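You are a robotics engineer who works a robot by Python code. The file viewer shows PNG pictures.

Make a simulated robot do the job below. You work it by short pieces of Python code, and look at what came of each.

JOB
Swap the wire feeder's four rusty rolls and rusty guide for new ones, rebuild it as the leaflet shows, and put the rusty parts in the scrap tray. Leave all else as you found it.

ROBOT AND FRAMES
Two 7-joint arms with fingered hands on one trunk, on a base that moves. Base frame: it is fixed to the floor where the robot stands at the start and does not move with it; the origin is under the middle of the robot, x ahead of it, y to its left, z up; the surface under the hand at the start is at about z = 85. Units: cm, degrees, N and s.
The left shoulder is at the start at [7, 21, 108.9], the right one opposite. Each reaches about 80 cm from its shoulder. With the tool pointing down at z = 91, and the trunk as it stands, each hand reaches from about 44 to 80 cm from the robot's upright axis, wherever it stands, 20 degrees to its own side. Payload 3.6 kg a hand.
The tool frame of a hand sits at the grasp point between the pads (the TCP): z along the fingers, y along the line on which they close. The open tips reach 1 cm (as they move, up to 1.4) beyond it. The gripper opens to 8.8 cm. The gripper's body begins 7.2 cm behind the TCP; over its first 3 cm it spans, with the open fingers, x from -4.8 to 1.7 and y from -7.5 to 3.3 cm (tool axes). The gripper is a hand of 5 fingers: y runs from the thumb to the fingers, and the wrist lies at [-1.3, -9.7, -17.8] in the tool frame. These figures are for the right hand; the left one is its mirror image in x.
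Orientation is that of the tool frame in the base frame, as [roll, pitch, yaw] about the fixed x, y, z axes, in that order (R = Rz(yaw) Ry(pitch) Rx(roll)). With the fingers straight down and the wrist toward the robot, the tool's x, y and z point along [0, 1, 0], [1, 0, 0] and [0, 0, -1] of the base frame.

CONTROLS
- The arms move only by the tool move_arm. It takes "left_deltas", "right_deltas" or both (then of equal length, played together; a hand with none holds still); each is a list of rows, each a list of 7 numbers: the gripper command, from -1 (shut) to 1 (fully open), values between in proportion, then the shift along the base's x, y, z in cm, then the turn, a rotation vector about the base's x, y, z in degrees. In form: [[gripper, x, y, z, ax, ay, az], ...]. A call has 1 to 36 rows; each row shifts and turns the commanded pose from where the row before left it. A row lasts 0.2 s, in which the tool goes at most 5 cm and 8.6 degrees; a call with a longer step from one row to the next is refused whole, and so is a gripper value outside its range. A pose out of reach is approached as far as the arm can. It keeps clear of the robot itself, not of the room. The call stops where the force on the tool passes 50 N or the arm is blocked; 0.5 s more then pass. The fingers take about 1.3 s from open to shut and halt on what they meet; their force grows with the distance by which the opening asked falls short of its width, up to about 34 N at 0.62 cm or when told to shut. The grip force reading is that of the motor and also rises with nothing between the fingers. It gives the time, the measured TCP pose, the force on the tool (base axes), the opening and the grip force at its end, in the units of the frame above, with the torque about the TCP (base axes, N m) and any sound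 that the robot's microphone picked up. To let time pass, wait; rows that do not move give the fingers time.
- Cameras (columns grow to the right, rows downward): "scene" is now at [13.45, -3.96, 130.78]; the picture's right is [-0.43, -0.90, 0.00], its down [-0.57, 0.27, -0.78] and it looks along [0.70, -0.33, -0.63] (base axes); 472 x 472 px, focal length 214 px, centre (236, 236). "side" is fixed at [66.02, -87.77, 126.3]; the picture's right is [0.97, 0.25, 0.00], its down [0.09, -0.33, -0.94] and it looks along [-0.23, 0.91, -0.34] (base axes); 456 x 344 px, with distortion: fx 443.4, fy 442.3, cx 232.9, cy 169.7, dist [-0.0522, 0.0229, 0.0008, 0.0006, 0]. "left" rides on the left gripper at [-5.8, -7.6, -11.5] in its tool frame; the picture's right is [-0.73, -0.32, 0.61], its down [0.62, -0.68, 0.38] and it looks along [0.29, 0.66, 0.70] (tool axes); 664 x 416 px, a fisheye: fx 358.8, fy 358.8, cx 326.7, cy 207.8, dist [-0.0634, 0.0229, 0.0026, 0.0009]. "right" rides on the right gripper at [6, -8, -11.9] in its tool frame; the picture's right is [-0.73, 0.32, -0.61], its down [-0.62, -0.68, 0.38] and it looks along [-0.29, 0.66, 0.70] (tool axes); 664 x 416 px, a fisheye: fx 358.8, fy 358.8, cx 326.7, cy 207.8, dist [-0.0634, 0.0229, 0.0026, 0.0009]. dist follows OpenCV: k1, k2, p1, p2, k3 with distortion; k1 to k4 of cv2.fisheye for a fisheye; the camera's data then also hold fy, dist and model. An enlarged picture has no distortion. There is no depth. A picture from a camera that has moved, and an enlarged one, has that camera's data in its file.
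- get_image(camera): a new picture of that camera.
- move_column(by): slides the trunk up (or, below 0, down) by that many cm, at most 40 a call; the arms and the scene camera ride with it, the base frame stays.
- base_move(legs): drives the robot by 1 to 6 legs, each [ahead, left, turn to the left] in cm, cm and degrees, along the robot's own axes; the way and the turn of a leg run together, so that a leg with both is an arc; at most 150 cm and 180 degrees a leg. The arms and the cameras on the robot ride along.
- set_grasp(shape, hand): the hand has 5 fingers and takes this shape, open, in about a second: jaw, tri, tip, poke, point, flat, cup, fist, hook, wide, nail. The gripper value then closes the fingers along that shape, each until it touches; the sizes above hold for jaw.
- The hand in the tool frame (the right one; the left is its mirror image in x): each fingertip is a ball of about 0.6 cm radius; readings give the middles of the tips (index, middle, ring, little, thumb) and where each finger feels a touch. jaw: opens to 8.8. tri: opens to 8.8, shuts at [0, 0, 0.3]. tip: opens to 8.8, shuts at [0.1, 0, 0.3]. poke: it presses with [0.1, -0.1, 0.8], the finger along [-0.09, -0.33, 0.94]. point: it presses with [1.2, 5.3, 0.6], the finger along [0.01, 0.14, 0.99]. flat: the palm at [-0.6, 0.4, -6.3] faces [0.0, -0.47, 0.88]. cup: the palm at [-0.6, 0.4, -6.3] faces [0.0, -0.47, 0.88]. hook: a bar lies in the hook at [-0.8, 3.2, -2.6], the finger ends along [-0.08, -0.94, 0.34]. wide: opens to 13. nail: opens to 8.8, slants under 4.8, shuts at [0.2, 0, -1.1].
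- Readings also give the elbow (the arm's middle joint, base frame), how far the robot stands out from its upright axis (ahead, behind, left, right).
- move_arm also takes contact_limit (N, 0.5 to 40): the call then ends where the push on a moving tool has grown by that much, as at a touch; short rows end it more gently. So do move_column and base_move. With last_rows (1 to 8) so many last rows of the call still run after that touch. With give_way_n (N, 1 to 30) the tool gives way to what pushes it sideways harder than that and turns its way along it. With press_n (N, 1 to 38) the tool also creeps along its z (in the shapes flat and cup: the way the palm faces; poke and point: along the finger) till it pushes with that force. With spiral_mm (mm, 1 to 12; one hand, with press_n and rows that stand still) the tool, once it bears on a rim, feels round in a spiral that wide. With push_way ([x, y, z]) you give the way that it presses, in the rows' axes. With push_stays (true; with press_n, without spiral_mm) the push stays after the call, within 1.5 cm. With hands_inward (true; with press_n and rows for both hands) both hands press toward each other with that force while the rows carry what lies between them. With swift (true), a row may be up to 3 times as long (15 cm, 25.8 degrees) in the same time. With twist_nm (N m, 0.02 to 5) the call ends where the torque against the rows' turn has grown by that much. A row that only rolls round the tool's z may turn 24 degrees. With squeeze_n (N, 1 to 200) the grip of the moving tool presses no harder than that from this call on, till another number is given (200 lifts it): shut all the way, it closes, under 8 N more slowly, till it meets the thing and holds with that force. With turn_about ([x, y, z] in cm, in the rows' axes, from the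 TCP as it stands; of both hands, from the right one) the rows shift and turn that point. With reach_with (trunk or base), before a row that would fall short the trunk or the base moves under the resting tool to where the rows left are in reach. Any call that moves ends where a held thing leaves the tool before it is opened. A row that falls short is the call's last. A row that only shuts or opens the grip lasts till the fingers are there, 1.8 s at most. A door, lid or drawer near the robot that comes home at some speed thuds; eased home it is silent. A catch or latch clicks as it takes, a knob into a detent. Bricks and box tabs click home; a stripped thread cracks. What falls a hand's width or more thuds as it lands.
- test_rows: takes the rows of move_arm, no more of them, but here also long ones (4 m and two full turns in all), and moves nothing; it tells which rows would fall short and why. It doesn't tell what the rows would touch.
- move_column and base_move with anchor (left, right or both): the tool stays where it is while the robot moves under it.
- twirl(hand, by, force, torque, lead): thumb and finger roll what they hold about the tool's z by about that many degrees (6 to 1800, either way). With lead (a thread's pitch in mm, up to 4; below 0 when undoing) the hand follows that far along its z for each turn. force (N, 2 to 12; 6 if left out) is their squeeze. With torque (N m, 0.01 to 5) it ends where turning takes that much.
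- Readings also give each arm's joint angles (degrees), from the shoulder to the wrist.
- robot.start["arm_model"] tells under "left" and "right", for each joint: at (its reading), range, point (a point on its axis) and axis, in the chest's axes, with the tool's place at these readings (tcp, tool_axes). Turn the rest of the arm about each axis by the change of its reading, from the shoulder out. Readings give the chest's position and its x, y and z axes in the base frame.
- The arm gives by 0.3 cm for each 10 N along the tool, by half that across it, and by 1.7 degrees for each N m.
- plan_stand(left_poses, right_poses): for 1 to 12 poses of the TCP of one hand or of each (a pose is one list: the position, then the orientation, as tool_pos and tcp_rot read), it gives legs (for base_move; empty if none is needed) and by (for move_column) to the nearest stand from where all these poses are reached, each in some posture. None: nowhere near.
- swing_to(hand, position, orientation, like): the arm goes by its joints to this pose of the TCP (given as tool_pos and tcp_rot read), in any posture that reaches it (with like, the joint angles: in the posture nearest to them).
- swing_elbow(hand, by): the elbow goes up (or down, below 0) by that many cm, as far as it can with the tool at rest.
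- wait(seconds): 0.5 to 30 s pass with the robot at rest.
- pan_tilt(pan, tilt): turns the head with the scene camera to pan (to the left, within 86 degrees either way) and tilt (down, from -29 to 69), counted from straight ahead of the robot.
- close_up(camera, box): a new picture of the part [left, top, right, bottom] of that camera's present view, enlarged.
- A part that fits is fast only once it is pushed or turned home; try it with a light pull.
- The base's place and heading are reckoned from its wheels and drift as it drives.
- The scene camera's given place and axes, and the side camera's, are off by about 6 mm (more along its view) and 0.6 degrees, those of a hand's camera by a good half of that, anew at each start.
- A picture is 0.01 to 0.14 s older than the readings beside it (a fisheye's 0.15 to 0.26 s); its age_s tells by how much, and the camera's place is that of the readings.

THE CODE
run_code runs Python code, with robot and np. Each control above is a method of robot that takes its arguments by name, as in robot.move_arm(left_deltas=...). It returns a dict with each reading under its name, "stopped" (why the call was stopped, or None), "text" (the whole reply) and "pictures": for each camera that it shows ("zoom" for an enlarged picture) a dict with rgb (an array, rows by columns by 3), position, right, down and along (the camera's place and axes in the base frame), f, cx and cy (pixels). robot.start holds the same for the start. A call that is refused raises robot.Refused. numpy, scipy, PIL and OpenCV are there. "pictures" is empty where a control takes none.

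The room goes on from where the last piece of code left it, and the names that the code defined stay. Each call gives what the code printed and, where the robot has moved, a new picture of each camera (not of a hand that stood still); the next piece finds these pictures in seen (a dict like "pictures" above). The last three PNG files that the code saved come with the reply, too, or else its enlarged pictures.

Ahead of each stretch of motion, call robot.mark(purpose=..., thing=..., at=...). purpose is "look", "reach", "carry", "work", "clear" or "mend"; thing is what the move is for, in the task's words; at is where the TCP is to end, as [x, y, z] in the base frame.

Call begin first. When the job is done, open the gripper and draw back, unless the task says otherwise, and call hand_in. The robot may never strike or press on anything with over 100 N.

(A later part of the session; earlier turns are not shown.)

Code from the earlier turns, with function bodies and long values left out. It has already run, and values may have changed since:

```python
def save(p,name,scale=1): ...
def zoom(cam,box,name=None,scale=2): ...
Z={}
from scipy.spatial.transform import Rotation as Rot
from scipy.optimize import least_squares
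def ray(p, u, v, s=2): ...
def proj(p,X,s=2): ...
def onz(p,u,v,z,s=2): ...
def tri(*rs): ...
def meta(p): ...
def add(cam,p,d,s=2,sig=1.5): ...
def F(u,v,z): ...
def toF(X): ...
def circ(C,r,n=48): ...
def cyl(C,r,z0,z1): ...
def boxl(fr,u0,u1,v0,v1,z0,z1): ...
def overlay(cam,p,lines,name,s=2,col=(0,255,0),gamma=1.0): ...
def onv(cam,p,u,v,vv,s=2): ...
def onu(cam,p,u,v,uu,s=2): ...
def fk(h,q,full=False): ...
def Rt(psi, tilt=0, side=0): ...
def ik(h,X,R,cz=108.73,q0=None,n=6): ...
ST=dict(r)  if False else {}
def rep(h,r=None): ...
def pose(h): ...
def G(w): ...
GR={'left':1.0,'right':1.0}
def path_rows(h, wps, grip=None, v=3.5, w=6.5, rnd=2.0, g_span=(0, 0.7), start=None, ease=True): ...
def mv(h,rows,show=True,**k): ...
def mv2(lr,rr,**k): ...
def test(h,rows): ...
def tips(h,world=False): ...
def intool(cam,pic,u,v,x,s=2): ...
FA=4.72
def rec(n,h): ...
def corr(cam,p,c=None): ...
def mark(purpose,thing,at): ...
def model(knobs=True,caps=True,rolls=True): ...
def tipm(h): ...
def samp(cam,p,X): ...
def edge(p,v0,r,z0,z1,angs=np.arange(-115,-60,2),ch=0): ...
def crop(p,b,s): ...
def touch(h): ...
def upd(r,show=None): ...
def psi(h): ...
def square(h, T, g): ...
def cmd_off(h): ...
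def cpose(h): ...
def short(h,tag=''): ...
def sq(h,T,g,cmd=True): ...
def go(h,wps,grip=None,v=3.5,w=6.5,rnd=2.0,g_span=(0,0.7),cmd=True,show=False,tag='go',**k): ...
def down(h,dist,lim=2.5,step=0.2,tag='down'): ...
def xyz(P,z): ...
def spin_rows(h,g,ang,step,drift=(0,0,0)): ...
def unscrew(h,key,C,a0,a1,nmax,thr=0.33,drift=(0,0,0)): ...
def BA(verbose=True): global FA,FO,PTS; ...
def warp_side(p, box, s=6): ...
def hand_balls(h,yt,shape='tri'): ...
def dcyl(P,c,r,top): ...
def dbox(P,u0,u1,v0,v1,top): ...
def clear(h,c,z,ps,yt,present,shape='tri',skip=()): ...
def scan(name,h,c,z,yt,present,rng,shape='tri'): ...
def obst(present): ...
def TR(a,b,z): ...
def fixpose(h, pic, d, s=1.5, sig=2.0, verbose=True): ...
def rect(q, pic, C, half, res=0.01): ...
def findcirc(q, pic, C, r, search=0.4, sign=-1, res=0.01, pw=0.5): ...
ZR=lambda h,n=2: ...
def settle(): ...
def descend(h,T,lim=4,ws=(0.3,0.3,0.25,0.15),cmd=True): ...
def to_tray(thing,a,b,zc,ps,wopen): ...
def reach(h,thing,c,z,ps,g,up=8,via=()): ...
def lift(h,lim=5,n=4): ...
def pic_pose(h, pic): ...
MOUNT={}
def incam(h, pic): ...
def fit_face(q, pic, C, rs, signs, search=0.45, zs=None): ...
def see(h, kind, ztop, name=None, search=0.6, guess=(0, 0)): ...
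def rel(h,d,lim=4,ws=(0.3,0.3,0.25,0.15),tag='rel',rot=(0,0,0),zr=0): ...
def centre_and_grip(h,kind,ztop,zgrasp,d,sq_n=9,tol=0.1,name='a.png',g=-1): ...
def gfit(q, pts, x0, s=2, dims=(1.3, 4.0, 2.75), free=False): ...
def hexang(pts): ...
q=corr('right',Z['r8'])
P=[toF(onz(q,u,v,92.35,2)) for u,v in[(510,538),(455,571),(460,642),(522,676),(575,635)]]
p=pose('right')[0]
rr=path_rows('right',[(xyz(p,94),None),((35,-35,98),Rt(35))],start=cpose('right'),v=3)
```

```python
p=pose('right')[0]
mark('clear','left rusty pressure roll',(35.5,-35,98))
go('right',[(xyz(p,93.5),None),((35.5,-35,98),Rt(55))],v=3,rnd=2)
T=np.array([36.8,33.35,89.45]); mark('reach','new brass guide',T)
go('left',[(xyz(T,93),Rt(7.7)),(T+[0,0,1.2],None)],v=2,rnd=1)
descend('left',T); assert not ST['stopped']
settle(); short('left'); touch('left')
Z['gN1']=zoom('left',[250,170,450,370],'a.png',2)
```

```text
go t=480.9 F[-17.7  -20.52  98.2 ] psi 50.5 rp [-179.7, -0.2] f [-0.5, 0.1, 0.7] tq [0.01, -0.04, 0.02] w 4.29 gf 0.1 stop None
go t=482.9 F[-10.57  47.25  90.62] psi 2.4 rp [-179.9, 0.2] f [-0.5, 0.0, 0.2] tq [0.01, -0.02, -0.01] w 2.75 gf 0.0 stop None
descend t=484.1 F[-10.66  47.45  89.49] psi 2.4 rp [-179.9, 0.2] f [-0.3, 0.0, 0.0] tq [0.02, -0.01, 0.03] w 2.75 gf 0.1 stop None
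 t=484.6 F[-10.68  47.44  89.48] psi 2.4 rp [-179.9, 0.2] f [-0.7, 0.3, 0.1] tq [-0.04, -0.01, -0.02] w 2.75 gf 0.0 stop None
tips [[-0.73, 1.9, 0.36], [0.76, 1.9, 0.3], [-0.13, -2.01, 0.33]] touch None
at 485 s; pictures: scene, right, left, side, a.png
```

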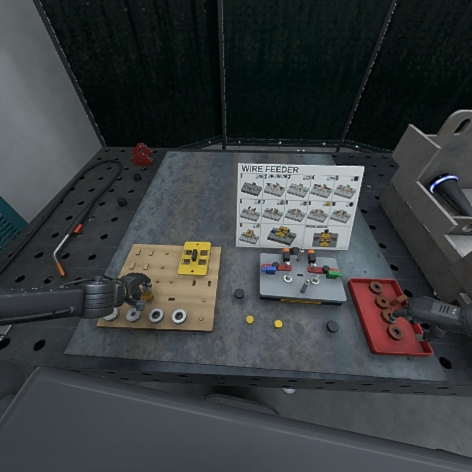

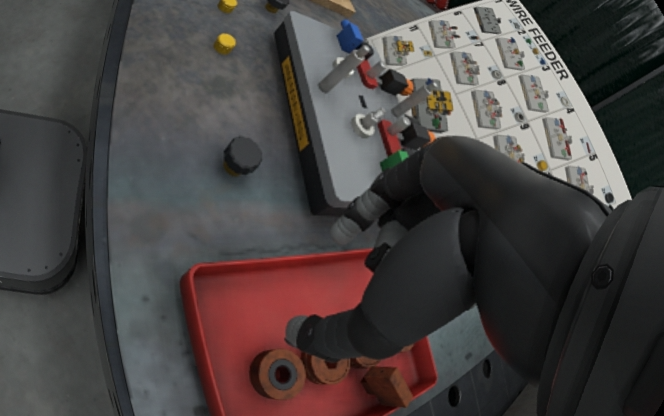

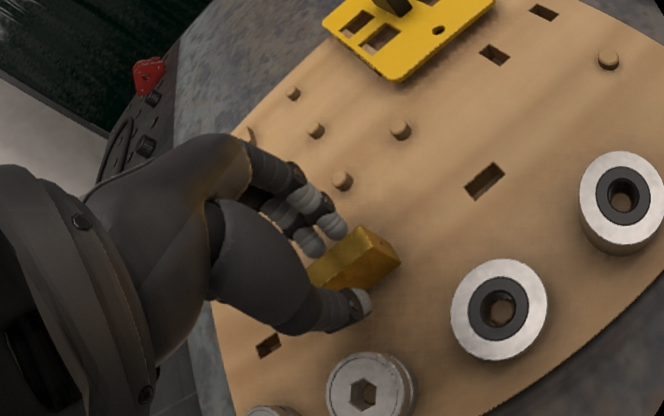

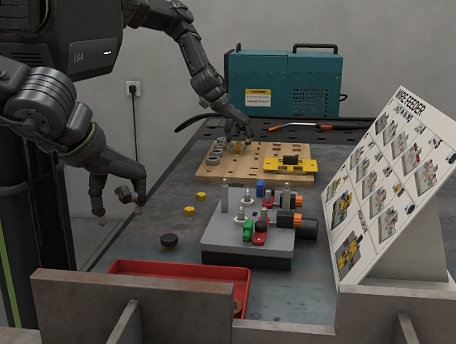

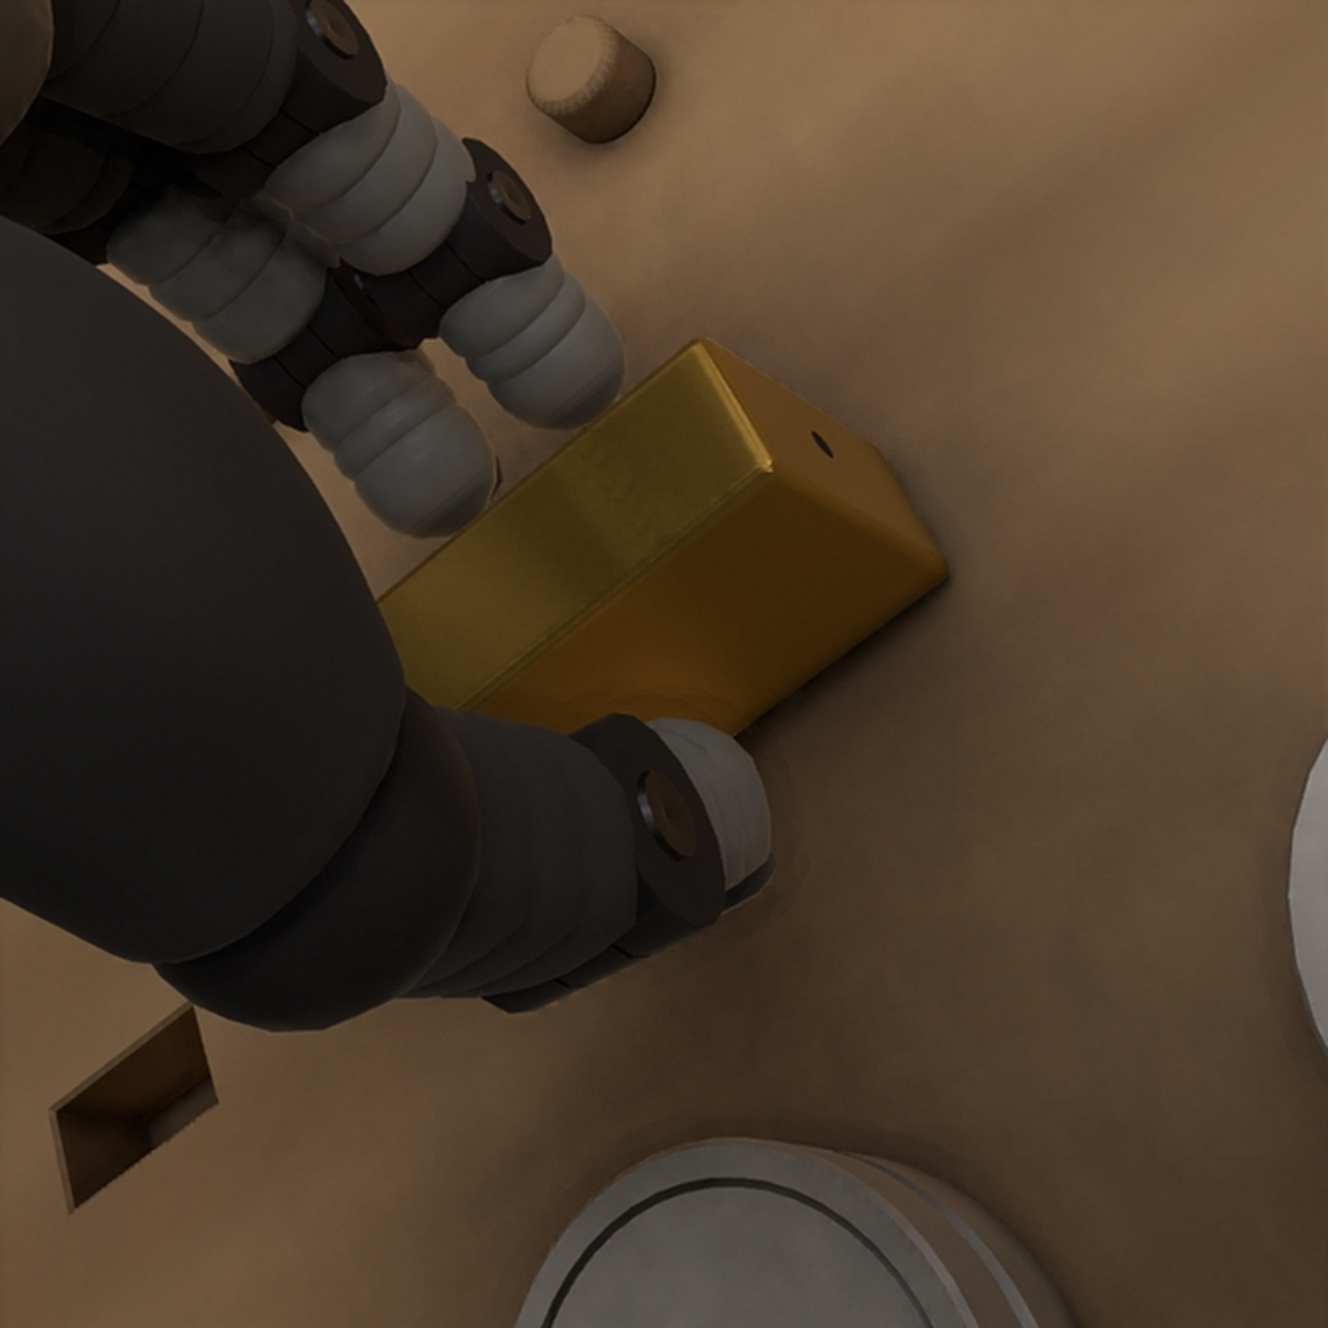

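```python
q=incam('left',Z['gN1'])
def gpts(pts,q,x0,dims=(1.3,3.95,2.78)):
    return gfit(q,pts,x0,dims=dims)
print(gpts([((1,-1,1),(705,336)),((-1,-1,1),(778,470)),((-1,-1,0),(951,574)),((1,-1,0),(880,447))],q,[0,0,0.42,0]))
h='left'
mv(h,[[-1,0,0,0,0,0,0]]*2,squeeze_n=12,show=False); short(h,'grip'); touch(h)
assert 0.7<ST['left_width']<1.6
mark('carry','new brass guide',F(0,0,92.3))
lift(h,lim=6,n=3)
settle()
Z['gN2']=zoom('left',[250,170,450,370],'a.png',2)
```

```text
(array([ 0.18,  0.06,  0.36, -1.08]), array([-1.5 , -1.17, -4.92, -2.61,  3.32,  0.15,  3.59,  3.97, -2.22]))
grip t=486.2 F[-10.67  47.41  89.48] psi 2.4 rp [-179.9, 0.2] f [0.3, -0.9, 1.2] tq [0.0, 0.04, 0.03] w 0.89 gf 11.5 stop None
tips [[-0.71, 0.99, 0.45], [0.79, 1.07, 0.32], [0.03, -1.13, 0.21]] touch [[-0.67, 0.47, 0.35], [0.77, 0.72, 0.36], None, None, [-0.04, -0.62, 0.16]]
lift t=488.0 F[-10.59  47.17  91.91] psi 2.4 rp [-179.9, 0.2] f [-0.9, 0.0, -1.3] tq [0.02, 0.0, 0.03] w 0.88 gf 12.1 stop None
tips [[-0.82, 0.98, 0.37], [0.71, 1.03, 0.31], [0.03, -1.13, 0.21]] touch [[-0.6, 0.62, 0.3], [0.75, 0.67, 0.35], None, None, [-0.01, -0.65, 0.18]]
at 488 s; pictures: scene, left, side, a.png
```

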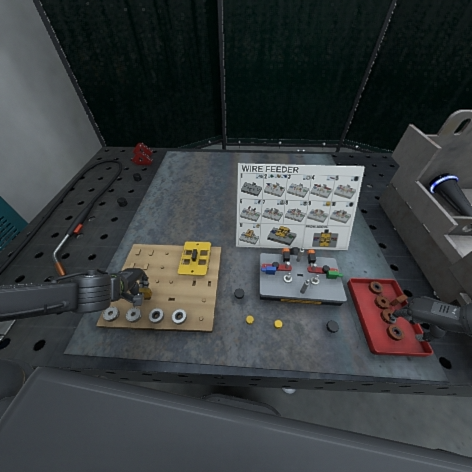

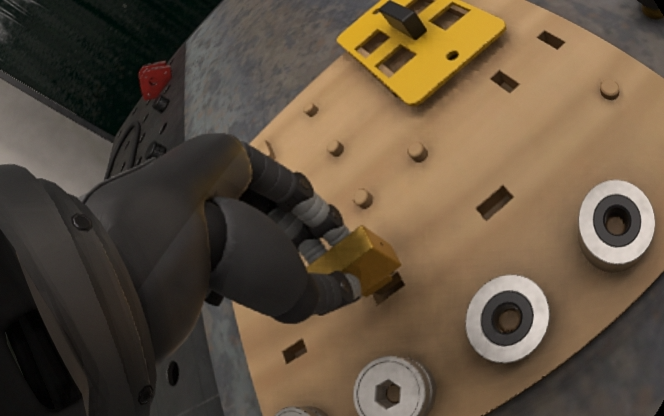

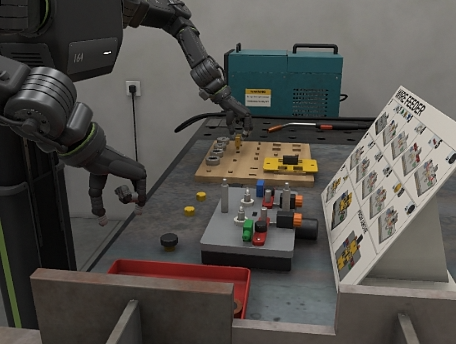

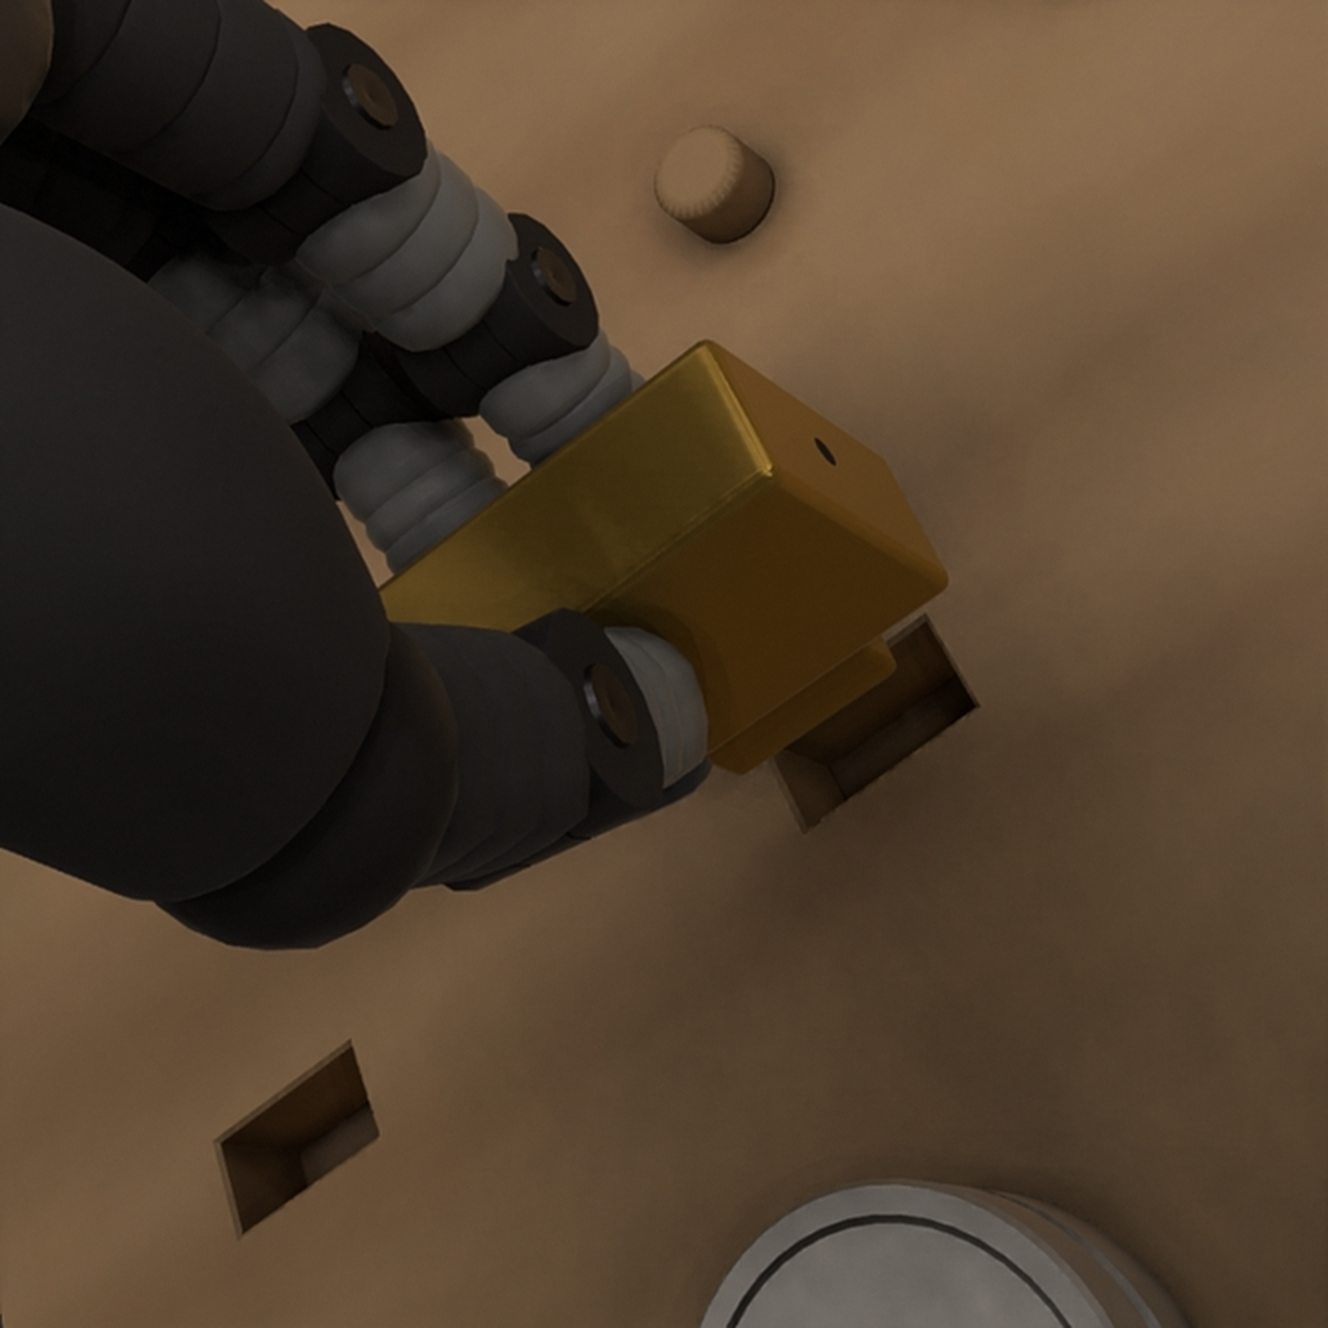

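```python
h='left'; p=pose(h)[0]
T=F(-0.02,-0.04,94.4)
rows=path_rows(h,[(xyz(p,97)+[1,-2,0],None),(F(-0.5,12,99.6),Rt(FA+0.5)),(F(0,0,99),None),(T,None)],rnd=2.0,start=cpose(h))
t=robot.test_rows(left_deltas=rows)['text']; assert 'every row' in t,t
mv(h,rows+ZR(h,2),show=False); short(h,'above slot'); touch(h)
Z['gN3']=zoom('left',[250,170,450,370],'a.png',2); Z['gN3w']=zoom('left',[200,60,556,416],'b.png',1.5)
Z['gN3r']=zoom('right',[320,60,400,140],'c.png',1.5)
```

```text
above slot t=493.3 F[ 0.07 -0.01 94.34] psi 0.7 rp [180.0, -0.2] f [-0.1, 0.5, -2.3] tq [0.01, -0.02, 0.01] w 0.89 gf 11.9 stop None
tips [[-0.71, 1.05, 0.3], [0.71, 1.03, 0.31], [0.05, -1.18, 0.16]] touch [[-0.77, 0.58, 0.33], [0.7, 0.74, 0.27], None, None, [-0.08, -0.83, 0.27]]
at 493 s; pictures: scene, left, side, a.png, b.png, c.png
```

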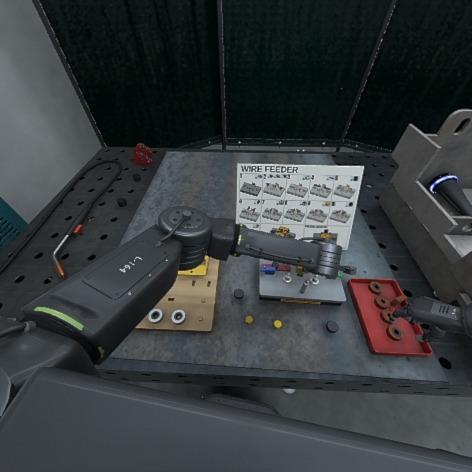

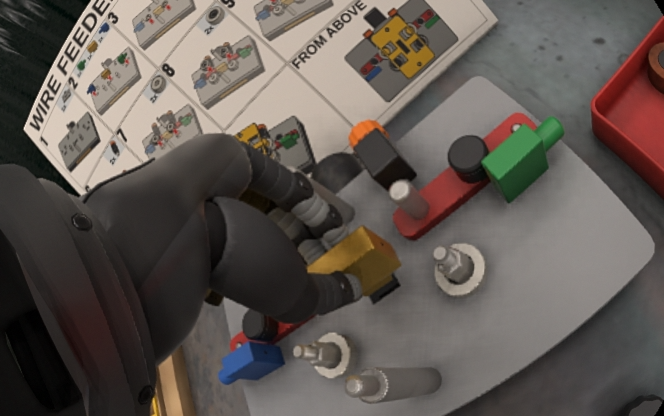

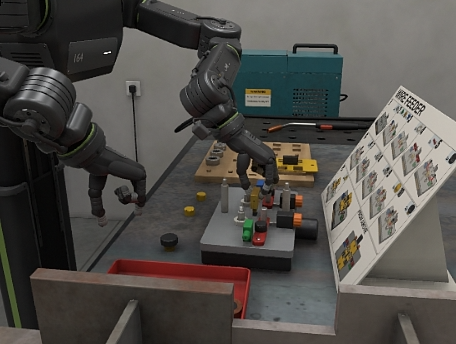

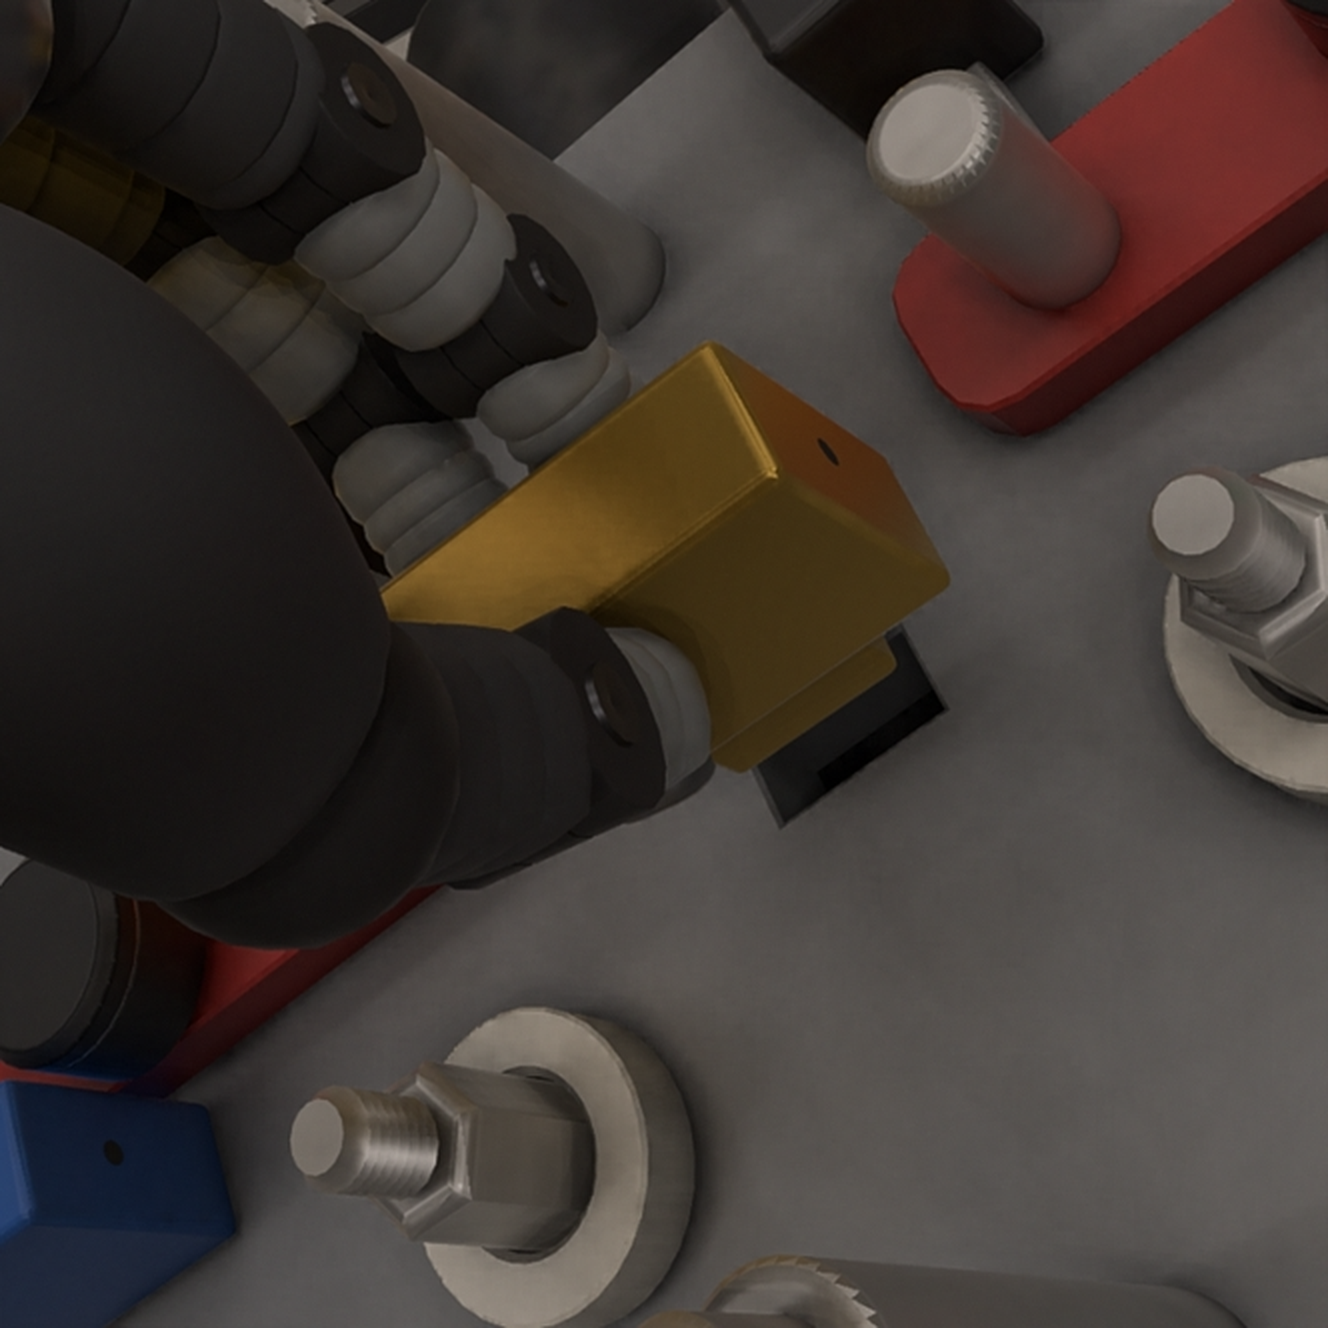

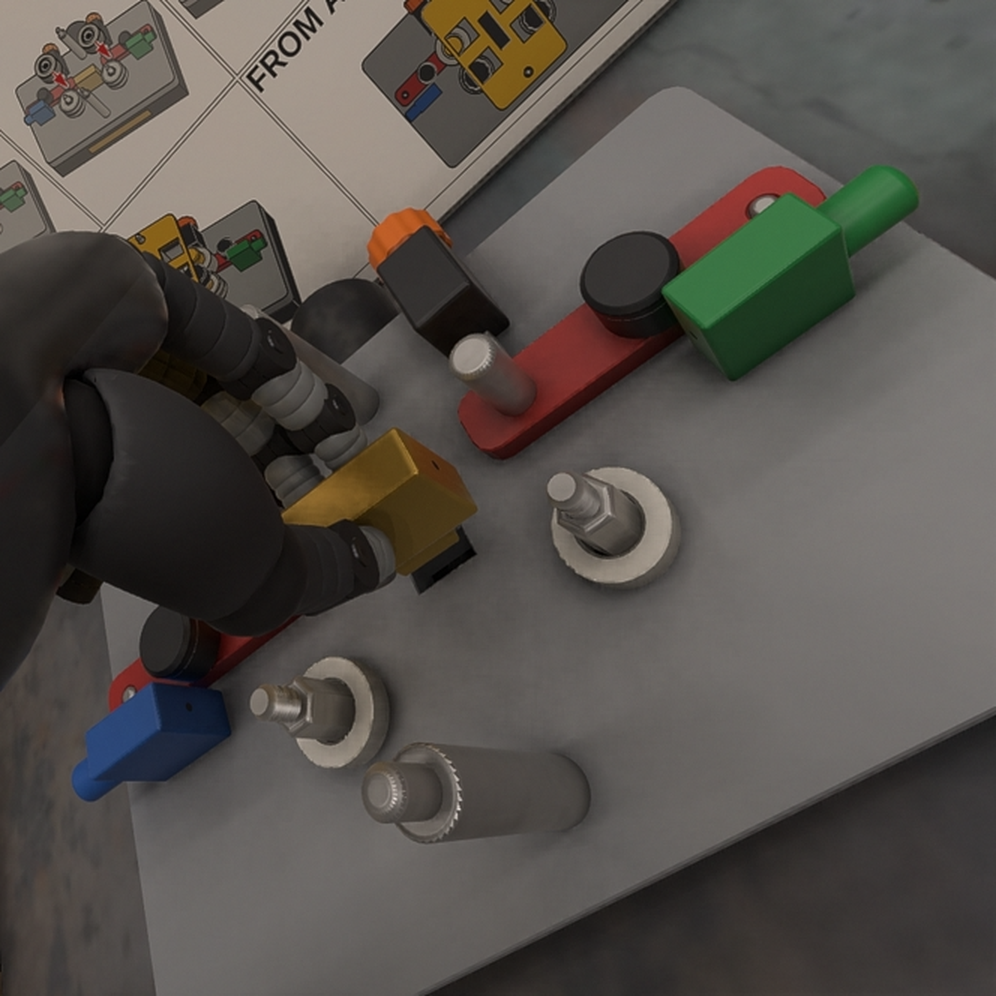

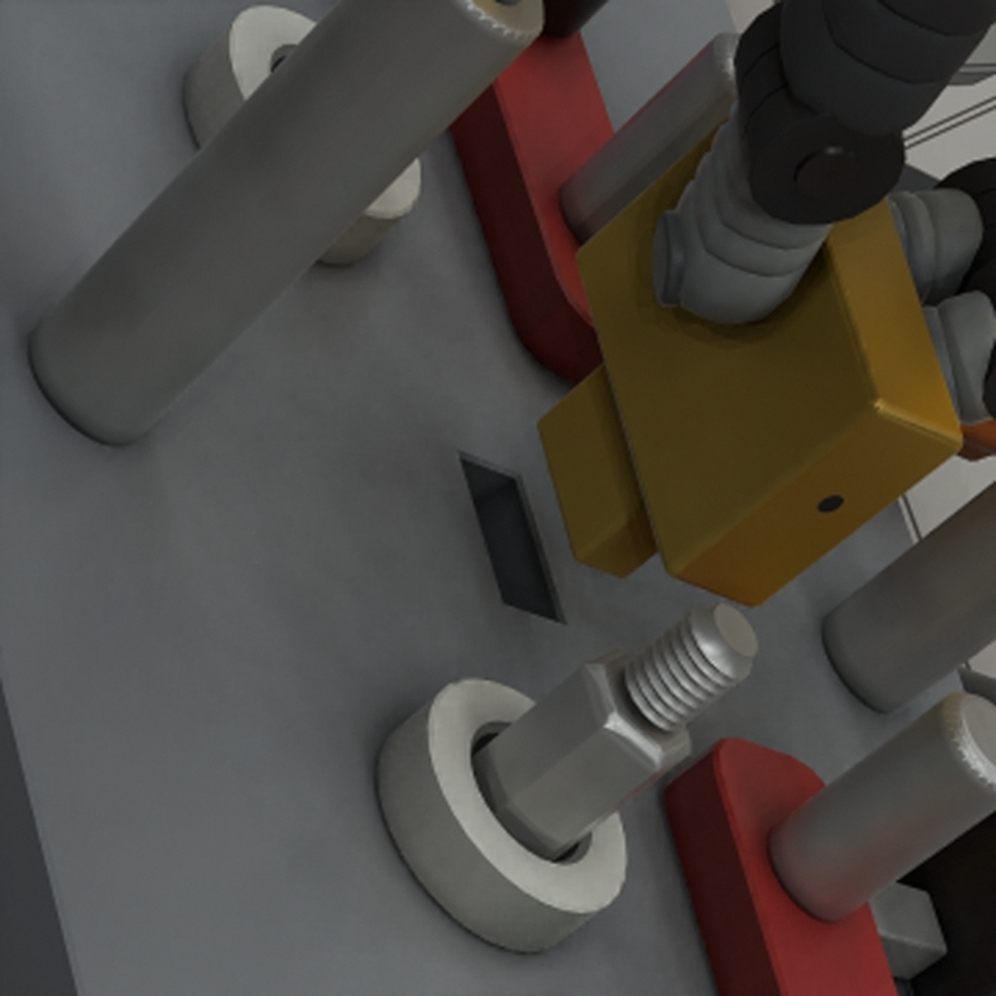

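```python
def anchor(q,X,uv,s,sig=1.5,prior=(.2,.2,.2,.3,.3,.3)):
    # small camera correction so that known points X fall on their pixels
    X=np.array(X,float); uv=np.array(uv,float)
    def cam(e):
        c=dict(q); dR=Rot.from_rotvec(np.radians(e[3:])); c['position']=q['position']+e[:3]
        for k in('right','down','along'): c[k]=dR.apply(q[k])
        return c
    r=least_squares(lambda e:np.concatenate([((proj(cam(e),X,s)-uv)/sig).ravel(),e/np.array(prior)]),np.zeros(6))
    print('  anchor',r.x.round(2),'res',(r.fun[:-6]*sig).round(1))
    return cam(r.x)
S=lambda a,b:F(0.48*a,0.98*b,90.03)
ql=anchor(corr('left',Z['gN3']),[S(-1,-1),S(-1,1),S(1,-1),F(-2,-4.2,93.52),F(-2,4.2,93.52)],[(948,710),(781,828),(903,625),(1193,514),(317,1138)],2)
qr=anchor(corr('right',Z['gN3r']),[S(-1,1),S(1,1),S(1,-1),S(-1,-1),F(-2,-4.2,93.52)],[(458,451),(520,474),(567,625),(505,603),(733,630)],1.5)
for n,a,b in(('tab --',(897,667),(575,562)),('tab -+',(741,773),(537,424)),('bot --',(951,583),(668,574)),('top --',(776,474),(880,405)),('top +-',(712,341),(964,442))):
    X,e=tri(ray(ql,*a,2),ray(qr,*b,1.5)); print(n,toF(X),e)
print('tab +-',toF(onz(qr,626,578,91.0,1.5)),toF(onz(qr,575,562,91.0,1.5)),toF(onz(qr,537,424,91.0,1.5)))
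print(toF(cpose('left')[0]))
```

```text
anchor [-0.02 -0.04  0.1   0.01 -0.07 -0.1 ] res [ 2.3  0.2 -1.   2.6 -1.5 -2.7 -0.1  0.5  0.3 -0.7]
  anchor [ 0.   -0.13  0.14 -0.   -0.07 -0.13] res [-0.5 -0.8  1.  -0.1  0.4  0.5 -1.3  0.8  0.5 -0.3]
tab -- [-0.29 -1.02 90.89] [0. 0.]
tab -+ [-0.26  0.7  90.93] [0. 0.]
bot -- [-0.6  -2.14 92.11] [0.01 0.01]
top -- [-0.6  -2.2  94.86] [0.02 0.02]
top +- [ 0.63 -2.25 94.88] [0.01 0.01]
tab +- [ 0.33 -1.12 91.  ] [-0.44 -1.15 91.  ] [-0.37  0.61 91.  ]
[-0.05 -0.06 94.3 ]
at 493 s; pictures: scene, side
```

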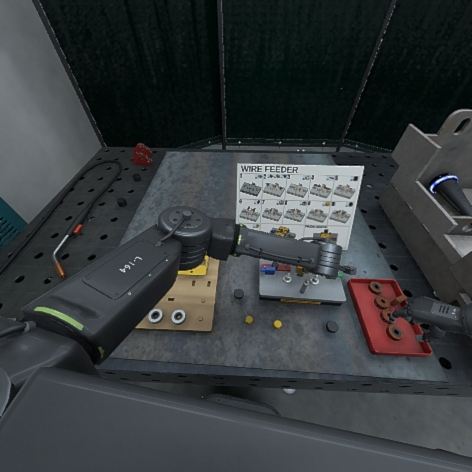

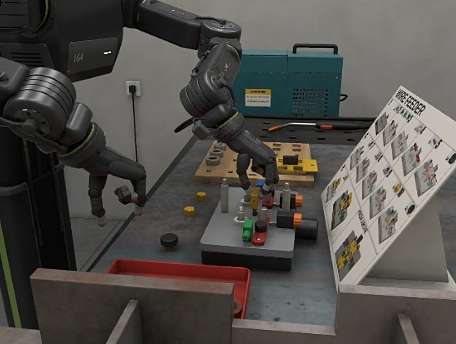

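```python
def dF(du,dv,dz): return F(du,dv,dz)-F(0,0,0)
h='left'; g=GR[h]
d=dF(-0.07,0.17,0)
rows=[[g,d[0]*0.6,d[1]*0.6,-0.2,0,0,-0.4],[g,d[0]*0.4,d[1]*0.4,-0.25,0,0,-0.3]]+[[g,0,0,-0.2,0,0,0]]*10
mv(h,[[float(x) for x in r] for r in rows],contact_limit=4,show=False); short(h,'insert'); touch(h)
settle(); print(ST['left_mean force'])
Z['gN4']=zoom('left',[250,170,450,370],'a.png',1.5); Z['gN4r']=zoom('right',[320,60,400,140],'c.png',1.5)
```

```text
insert t=496.4 F[-0.04  0.08 92.23] psi -0.1 rp [-179.9, -0.1] f [0.3, 0.1, 0.2] tq [0.01, 0.01, -0.04] w 0.9 gf 11.8 stop stopped in row 12 (left hand): the force on the tool changed by as much as was asked; the commanded pose now lies on the row's line, as far along as the tool got
tips [[-0.66, 0.9, 0.32], [0.71, 1.03, 0.31], [0.05, -1.18, 0.16]] touch [[-0.78, 0.52, 0.33], [0.72, 0.72, 0.37], None, None, [-0.02, -0.76, 0.22]]
[0.58, 0.61, 0.57]
at 497 s; pictures: scene, left, side, a.png, c.png
```

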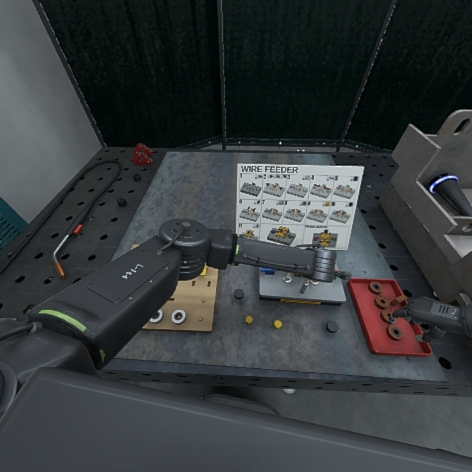

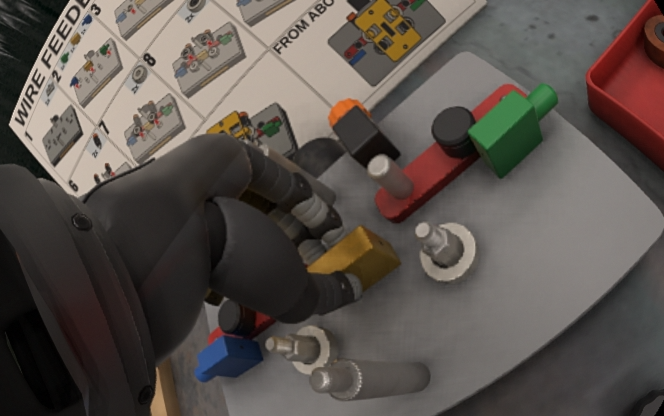

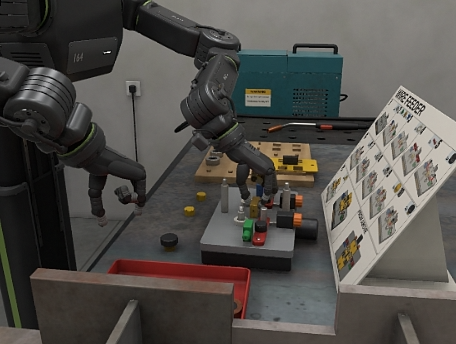

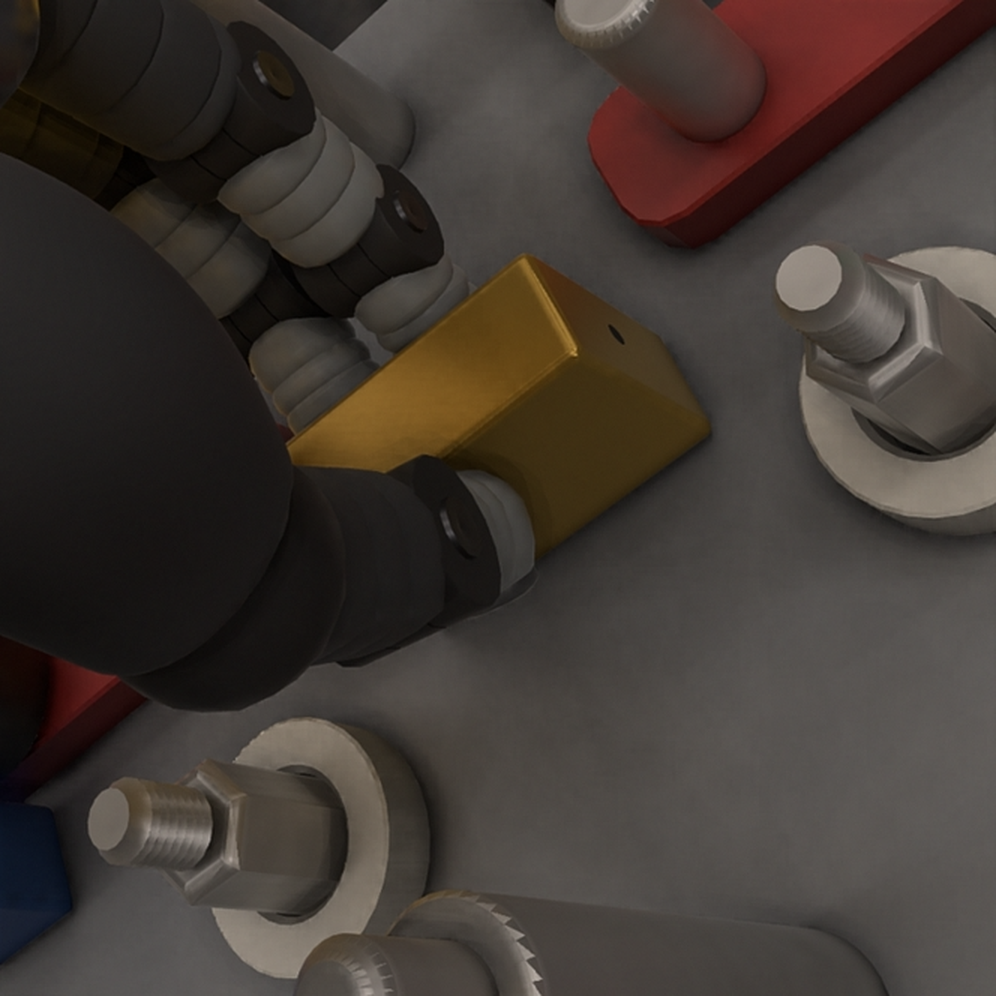

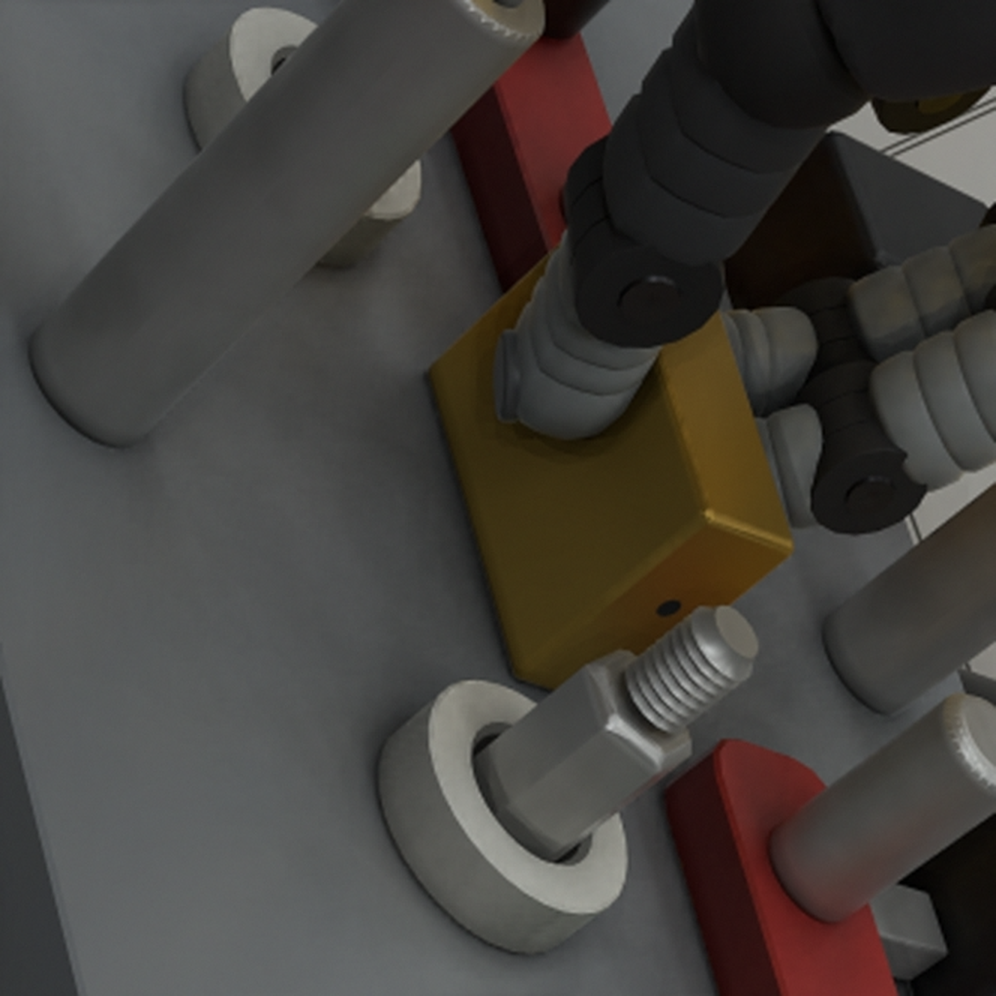

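```python
print(toF(onz(qr,430,374,90.03,1.5)),toF(onz(qr,518,680,90.03,1.5)))
h='left'; rec('Gnew',h); p=pose(h)[0]
D2=np.array([31.0,34.4,88.75]); PSG=-35.2
mark('clear','new brass guide',xyz(p,99))
mv(h,[[G(2.4),0,0,0,0,0,0]],show=False); short(h,'open'); touch(h)
mark('reach','new drive roll (left)',xyz(D2,88.6))
rows=path_rows(h,[(xyz(p,99),None),(F(-1,9,99.5),None),(xyz(D2,96),Rt(PSG)),(xyz(D2,90.6),None)],G(5.0),rnd=2.0,start=cpose(h),g_span=(0.3,0.7))
t=robot.test_rows(left_deltas=rows)['text']; assert 'every row' in t,t
mv(h,rows+ZR(h,2),show=False); short(h,'above roll'); touch(h)
d,X,pic=see(h,'D',88.75-pose(h)[0][2],'a.png'); print(d,pose(h)[0]+d)
Z['gN5r']=zoom('right',[320,60,400,140],'c.png',1.5)
```

```text
[-0.56  1.95 90.03] [-0.62 -1.97 90.03]
open t=498.5 F[-0.06  0.06 92.22] psi -0.1 rp [-179.9, -0.1] f [0.8, -0.9, -0.7] tq [0.0, -0.03, 0.05] w 2.26 gf 0.1 stop None
tips [[-0.7, 1.77, 0.45], [0.65, 1.63, 0.38], [-0.04, -1.92, 0.3]] touch None
above roll t=505.2 F[-16.3   48.71  90.49] psi -40.0 rp [-179.8, 0.2] f [0.5, 0.2, 0.5] tq [-0.02, -0.02, 0.0] w 2.52 gf 0.1 stop None
tips [[-0.71, 1.82, 0.32], [0.75, 1.78, 0.3], [-0.01, -1.89, 0.19]] touch None
  seen ahead 0.18 left 0.22 score 0.38
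[0.27 0.08 0.  ] [31.23 34.37 90.49]
at 505 s; pictures: scene, left, side, a.png, c.png
```

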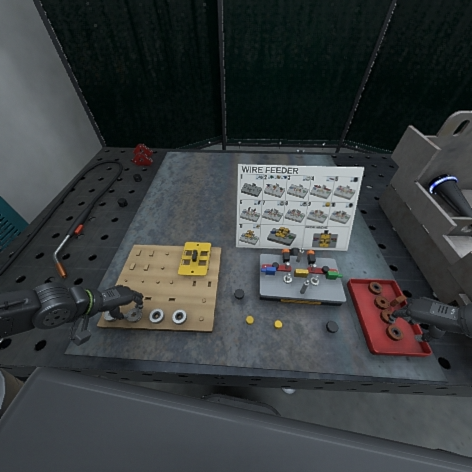

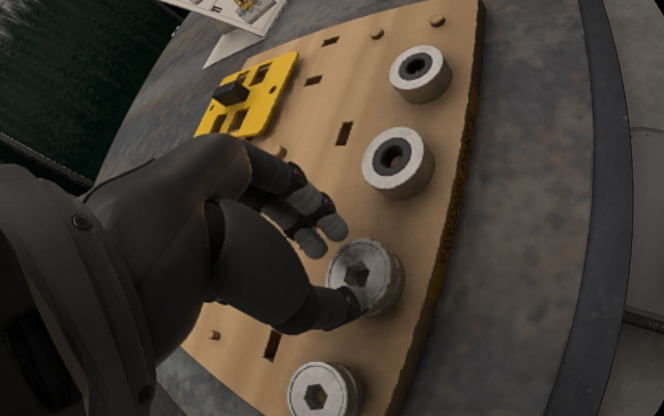

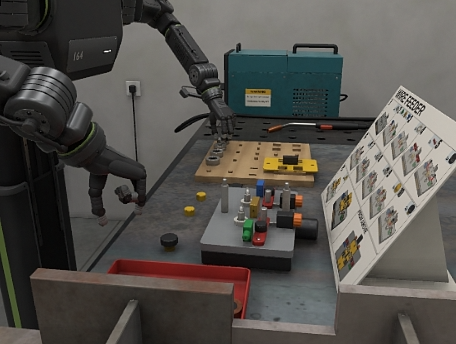

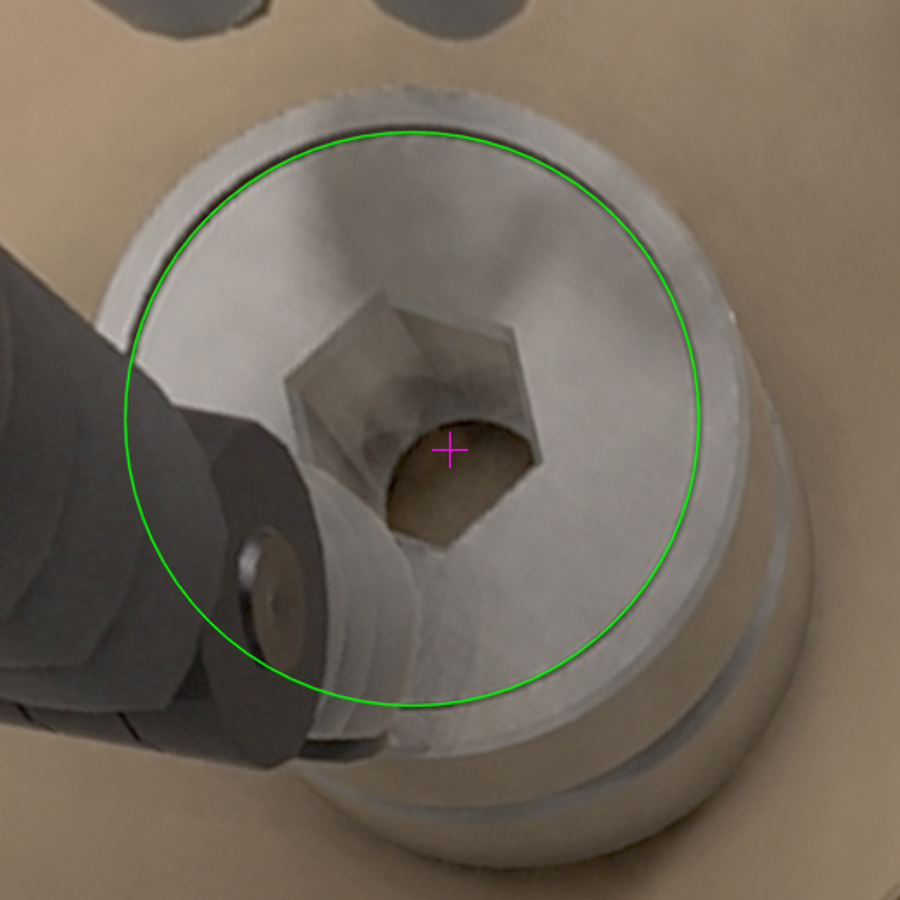

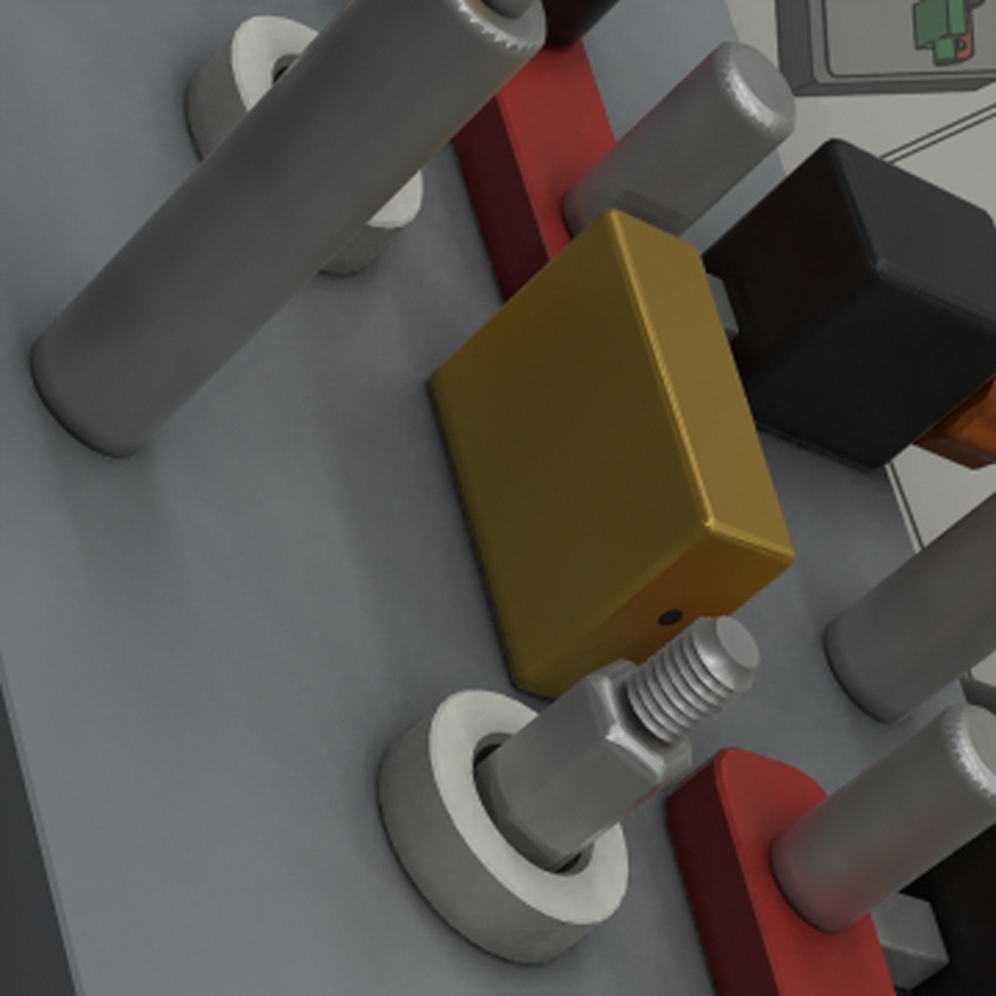

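```python
def hd(h,ahead,left,dz=0):
    a=np.radians(psi(h)); return np.array([ahead*np.cos(a)-left*np.sin(a),ahead*np.sin(a)+left*np.cos(a),dz])
def Z2(rows,n=2): return rows+[[rows[-1][0],0,0,0,0,0,0]]*n
h='left'
mv(h,[[G(5.0),0,0,0,0,0,0]],show=False); touch(h); assert ST['left_width']>4.7
rel(h,hd(h,0.1,0.17,88.6-pose(h)[0][2]),zr=1); assert not ST['stopped']
d,X,pic=see(h,'D',88.75-pose(h)[0][2],'a.png')
assert abs(X[0])<0.35 and abs(X[1])<0.3
mv(h,[[-1,0,0,0,0,0,0]]*2,squeeze_n=12,show=False); short(h,'grip'); touch(h)
d,X,pic=see(h,'D',88.75-pose(h)[0][2],'b.png'); Z['D2g']=pic
```

```text
tips [[-0.67, 3.06, 0.3], [0.7, 3.14, 0.32], [-0.07, -3.1, 0.19]] touch None
rel t=507.5 F[-16.21  48.93  88.62] psi -40.0 rp [-179.8, 0.2] f [0.5, 0.0, 0.0] tq [0.01, 0.01, -0.03] w 4.87 gf 0.1 stop None
  seen ahead -0.08 left -0.02 score 0.42
grip t=509.1 F[-16.23  48.94  88.6 ] psi -40.0 rp [-179.8, 0.2] f [0.0, -0.7, 0.3] tq [0.01, 0.02, 0.0] w 3.2 gf 8.1 stop None
tips [[-0.68, 2.06, 0.32], [0.74, 1.9, 0.29], [0.0, -2.49, 0.15]] touch [[-0.78, 1.73, 0.35], [0.42, 1.65, 0.29], None, None, [-0.05, -2.07, 0.14]]
  seen ahead -0.01 left 0.04 score 0.19
at 509 s; pictures: scene, left, side, a.png, b.png
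```

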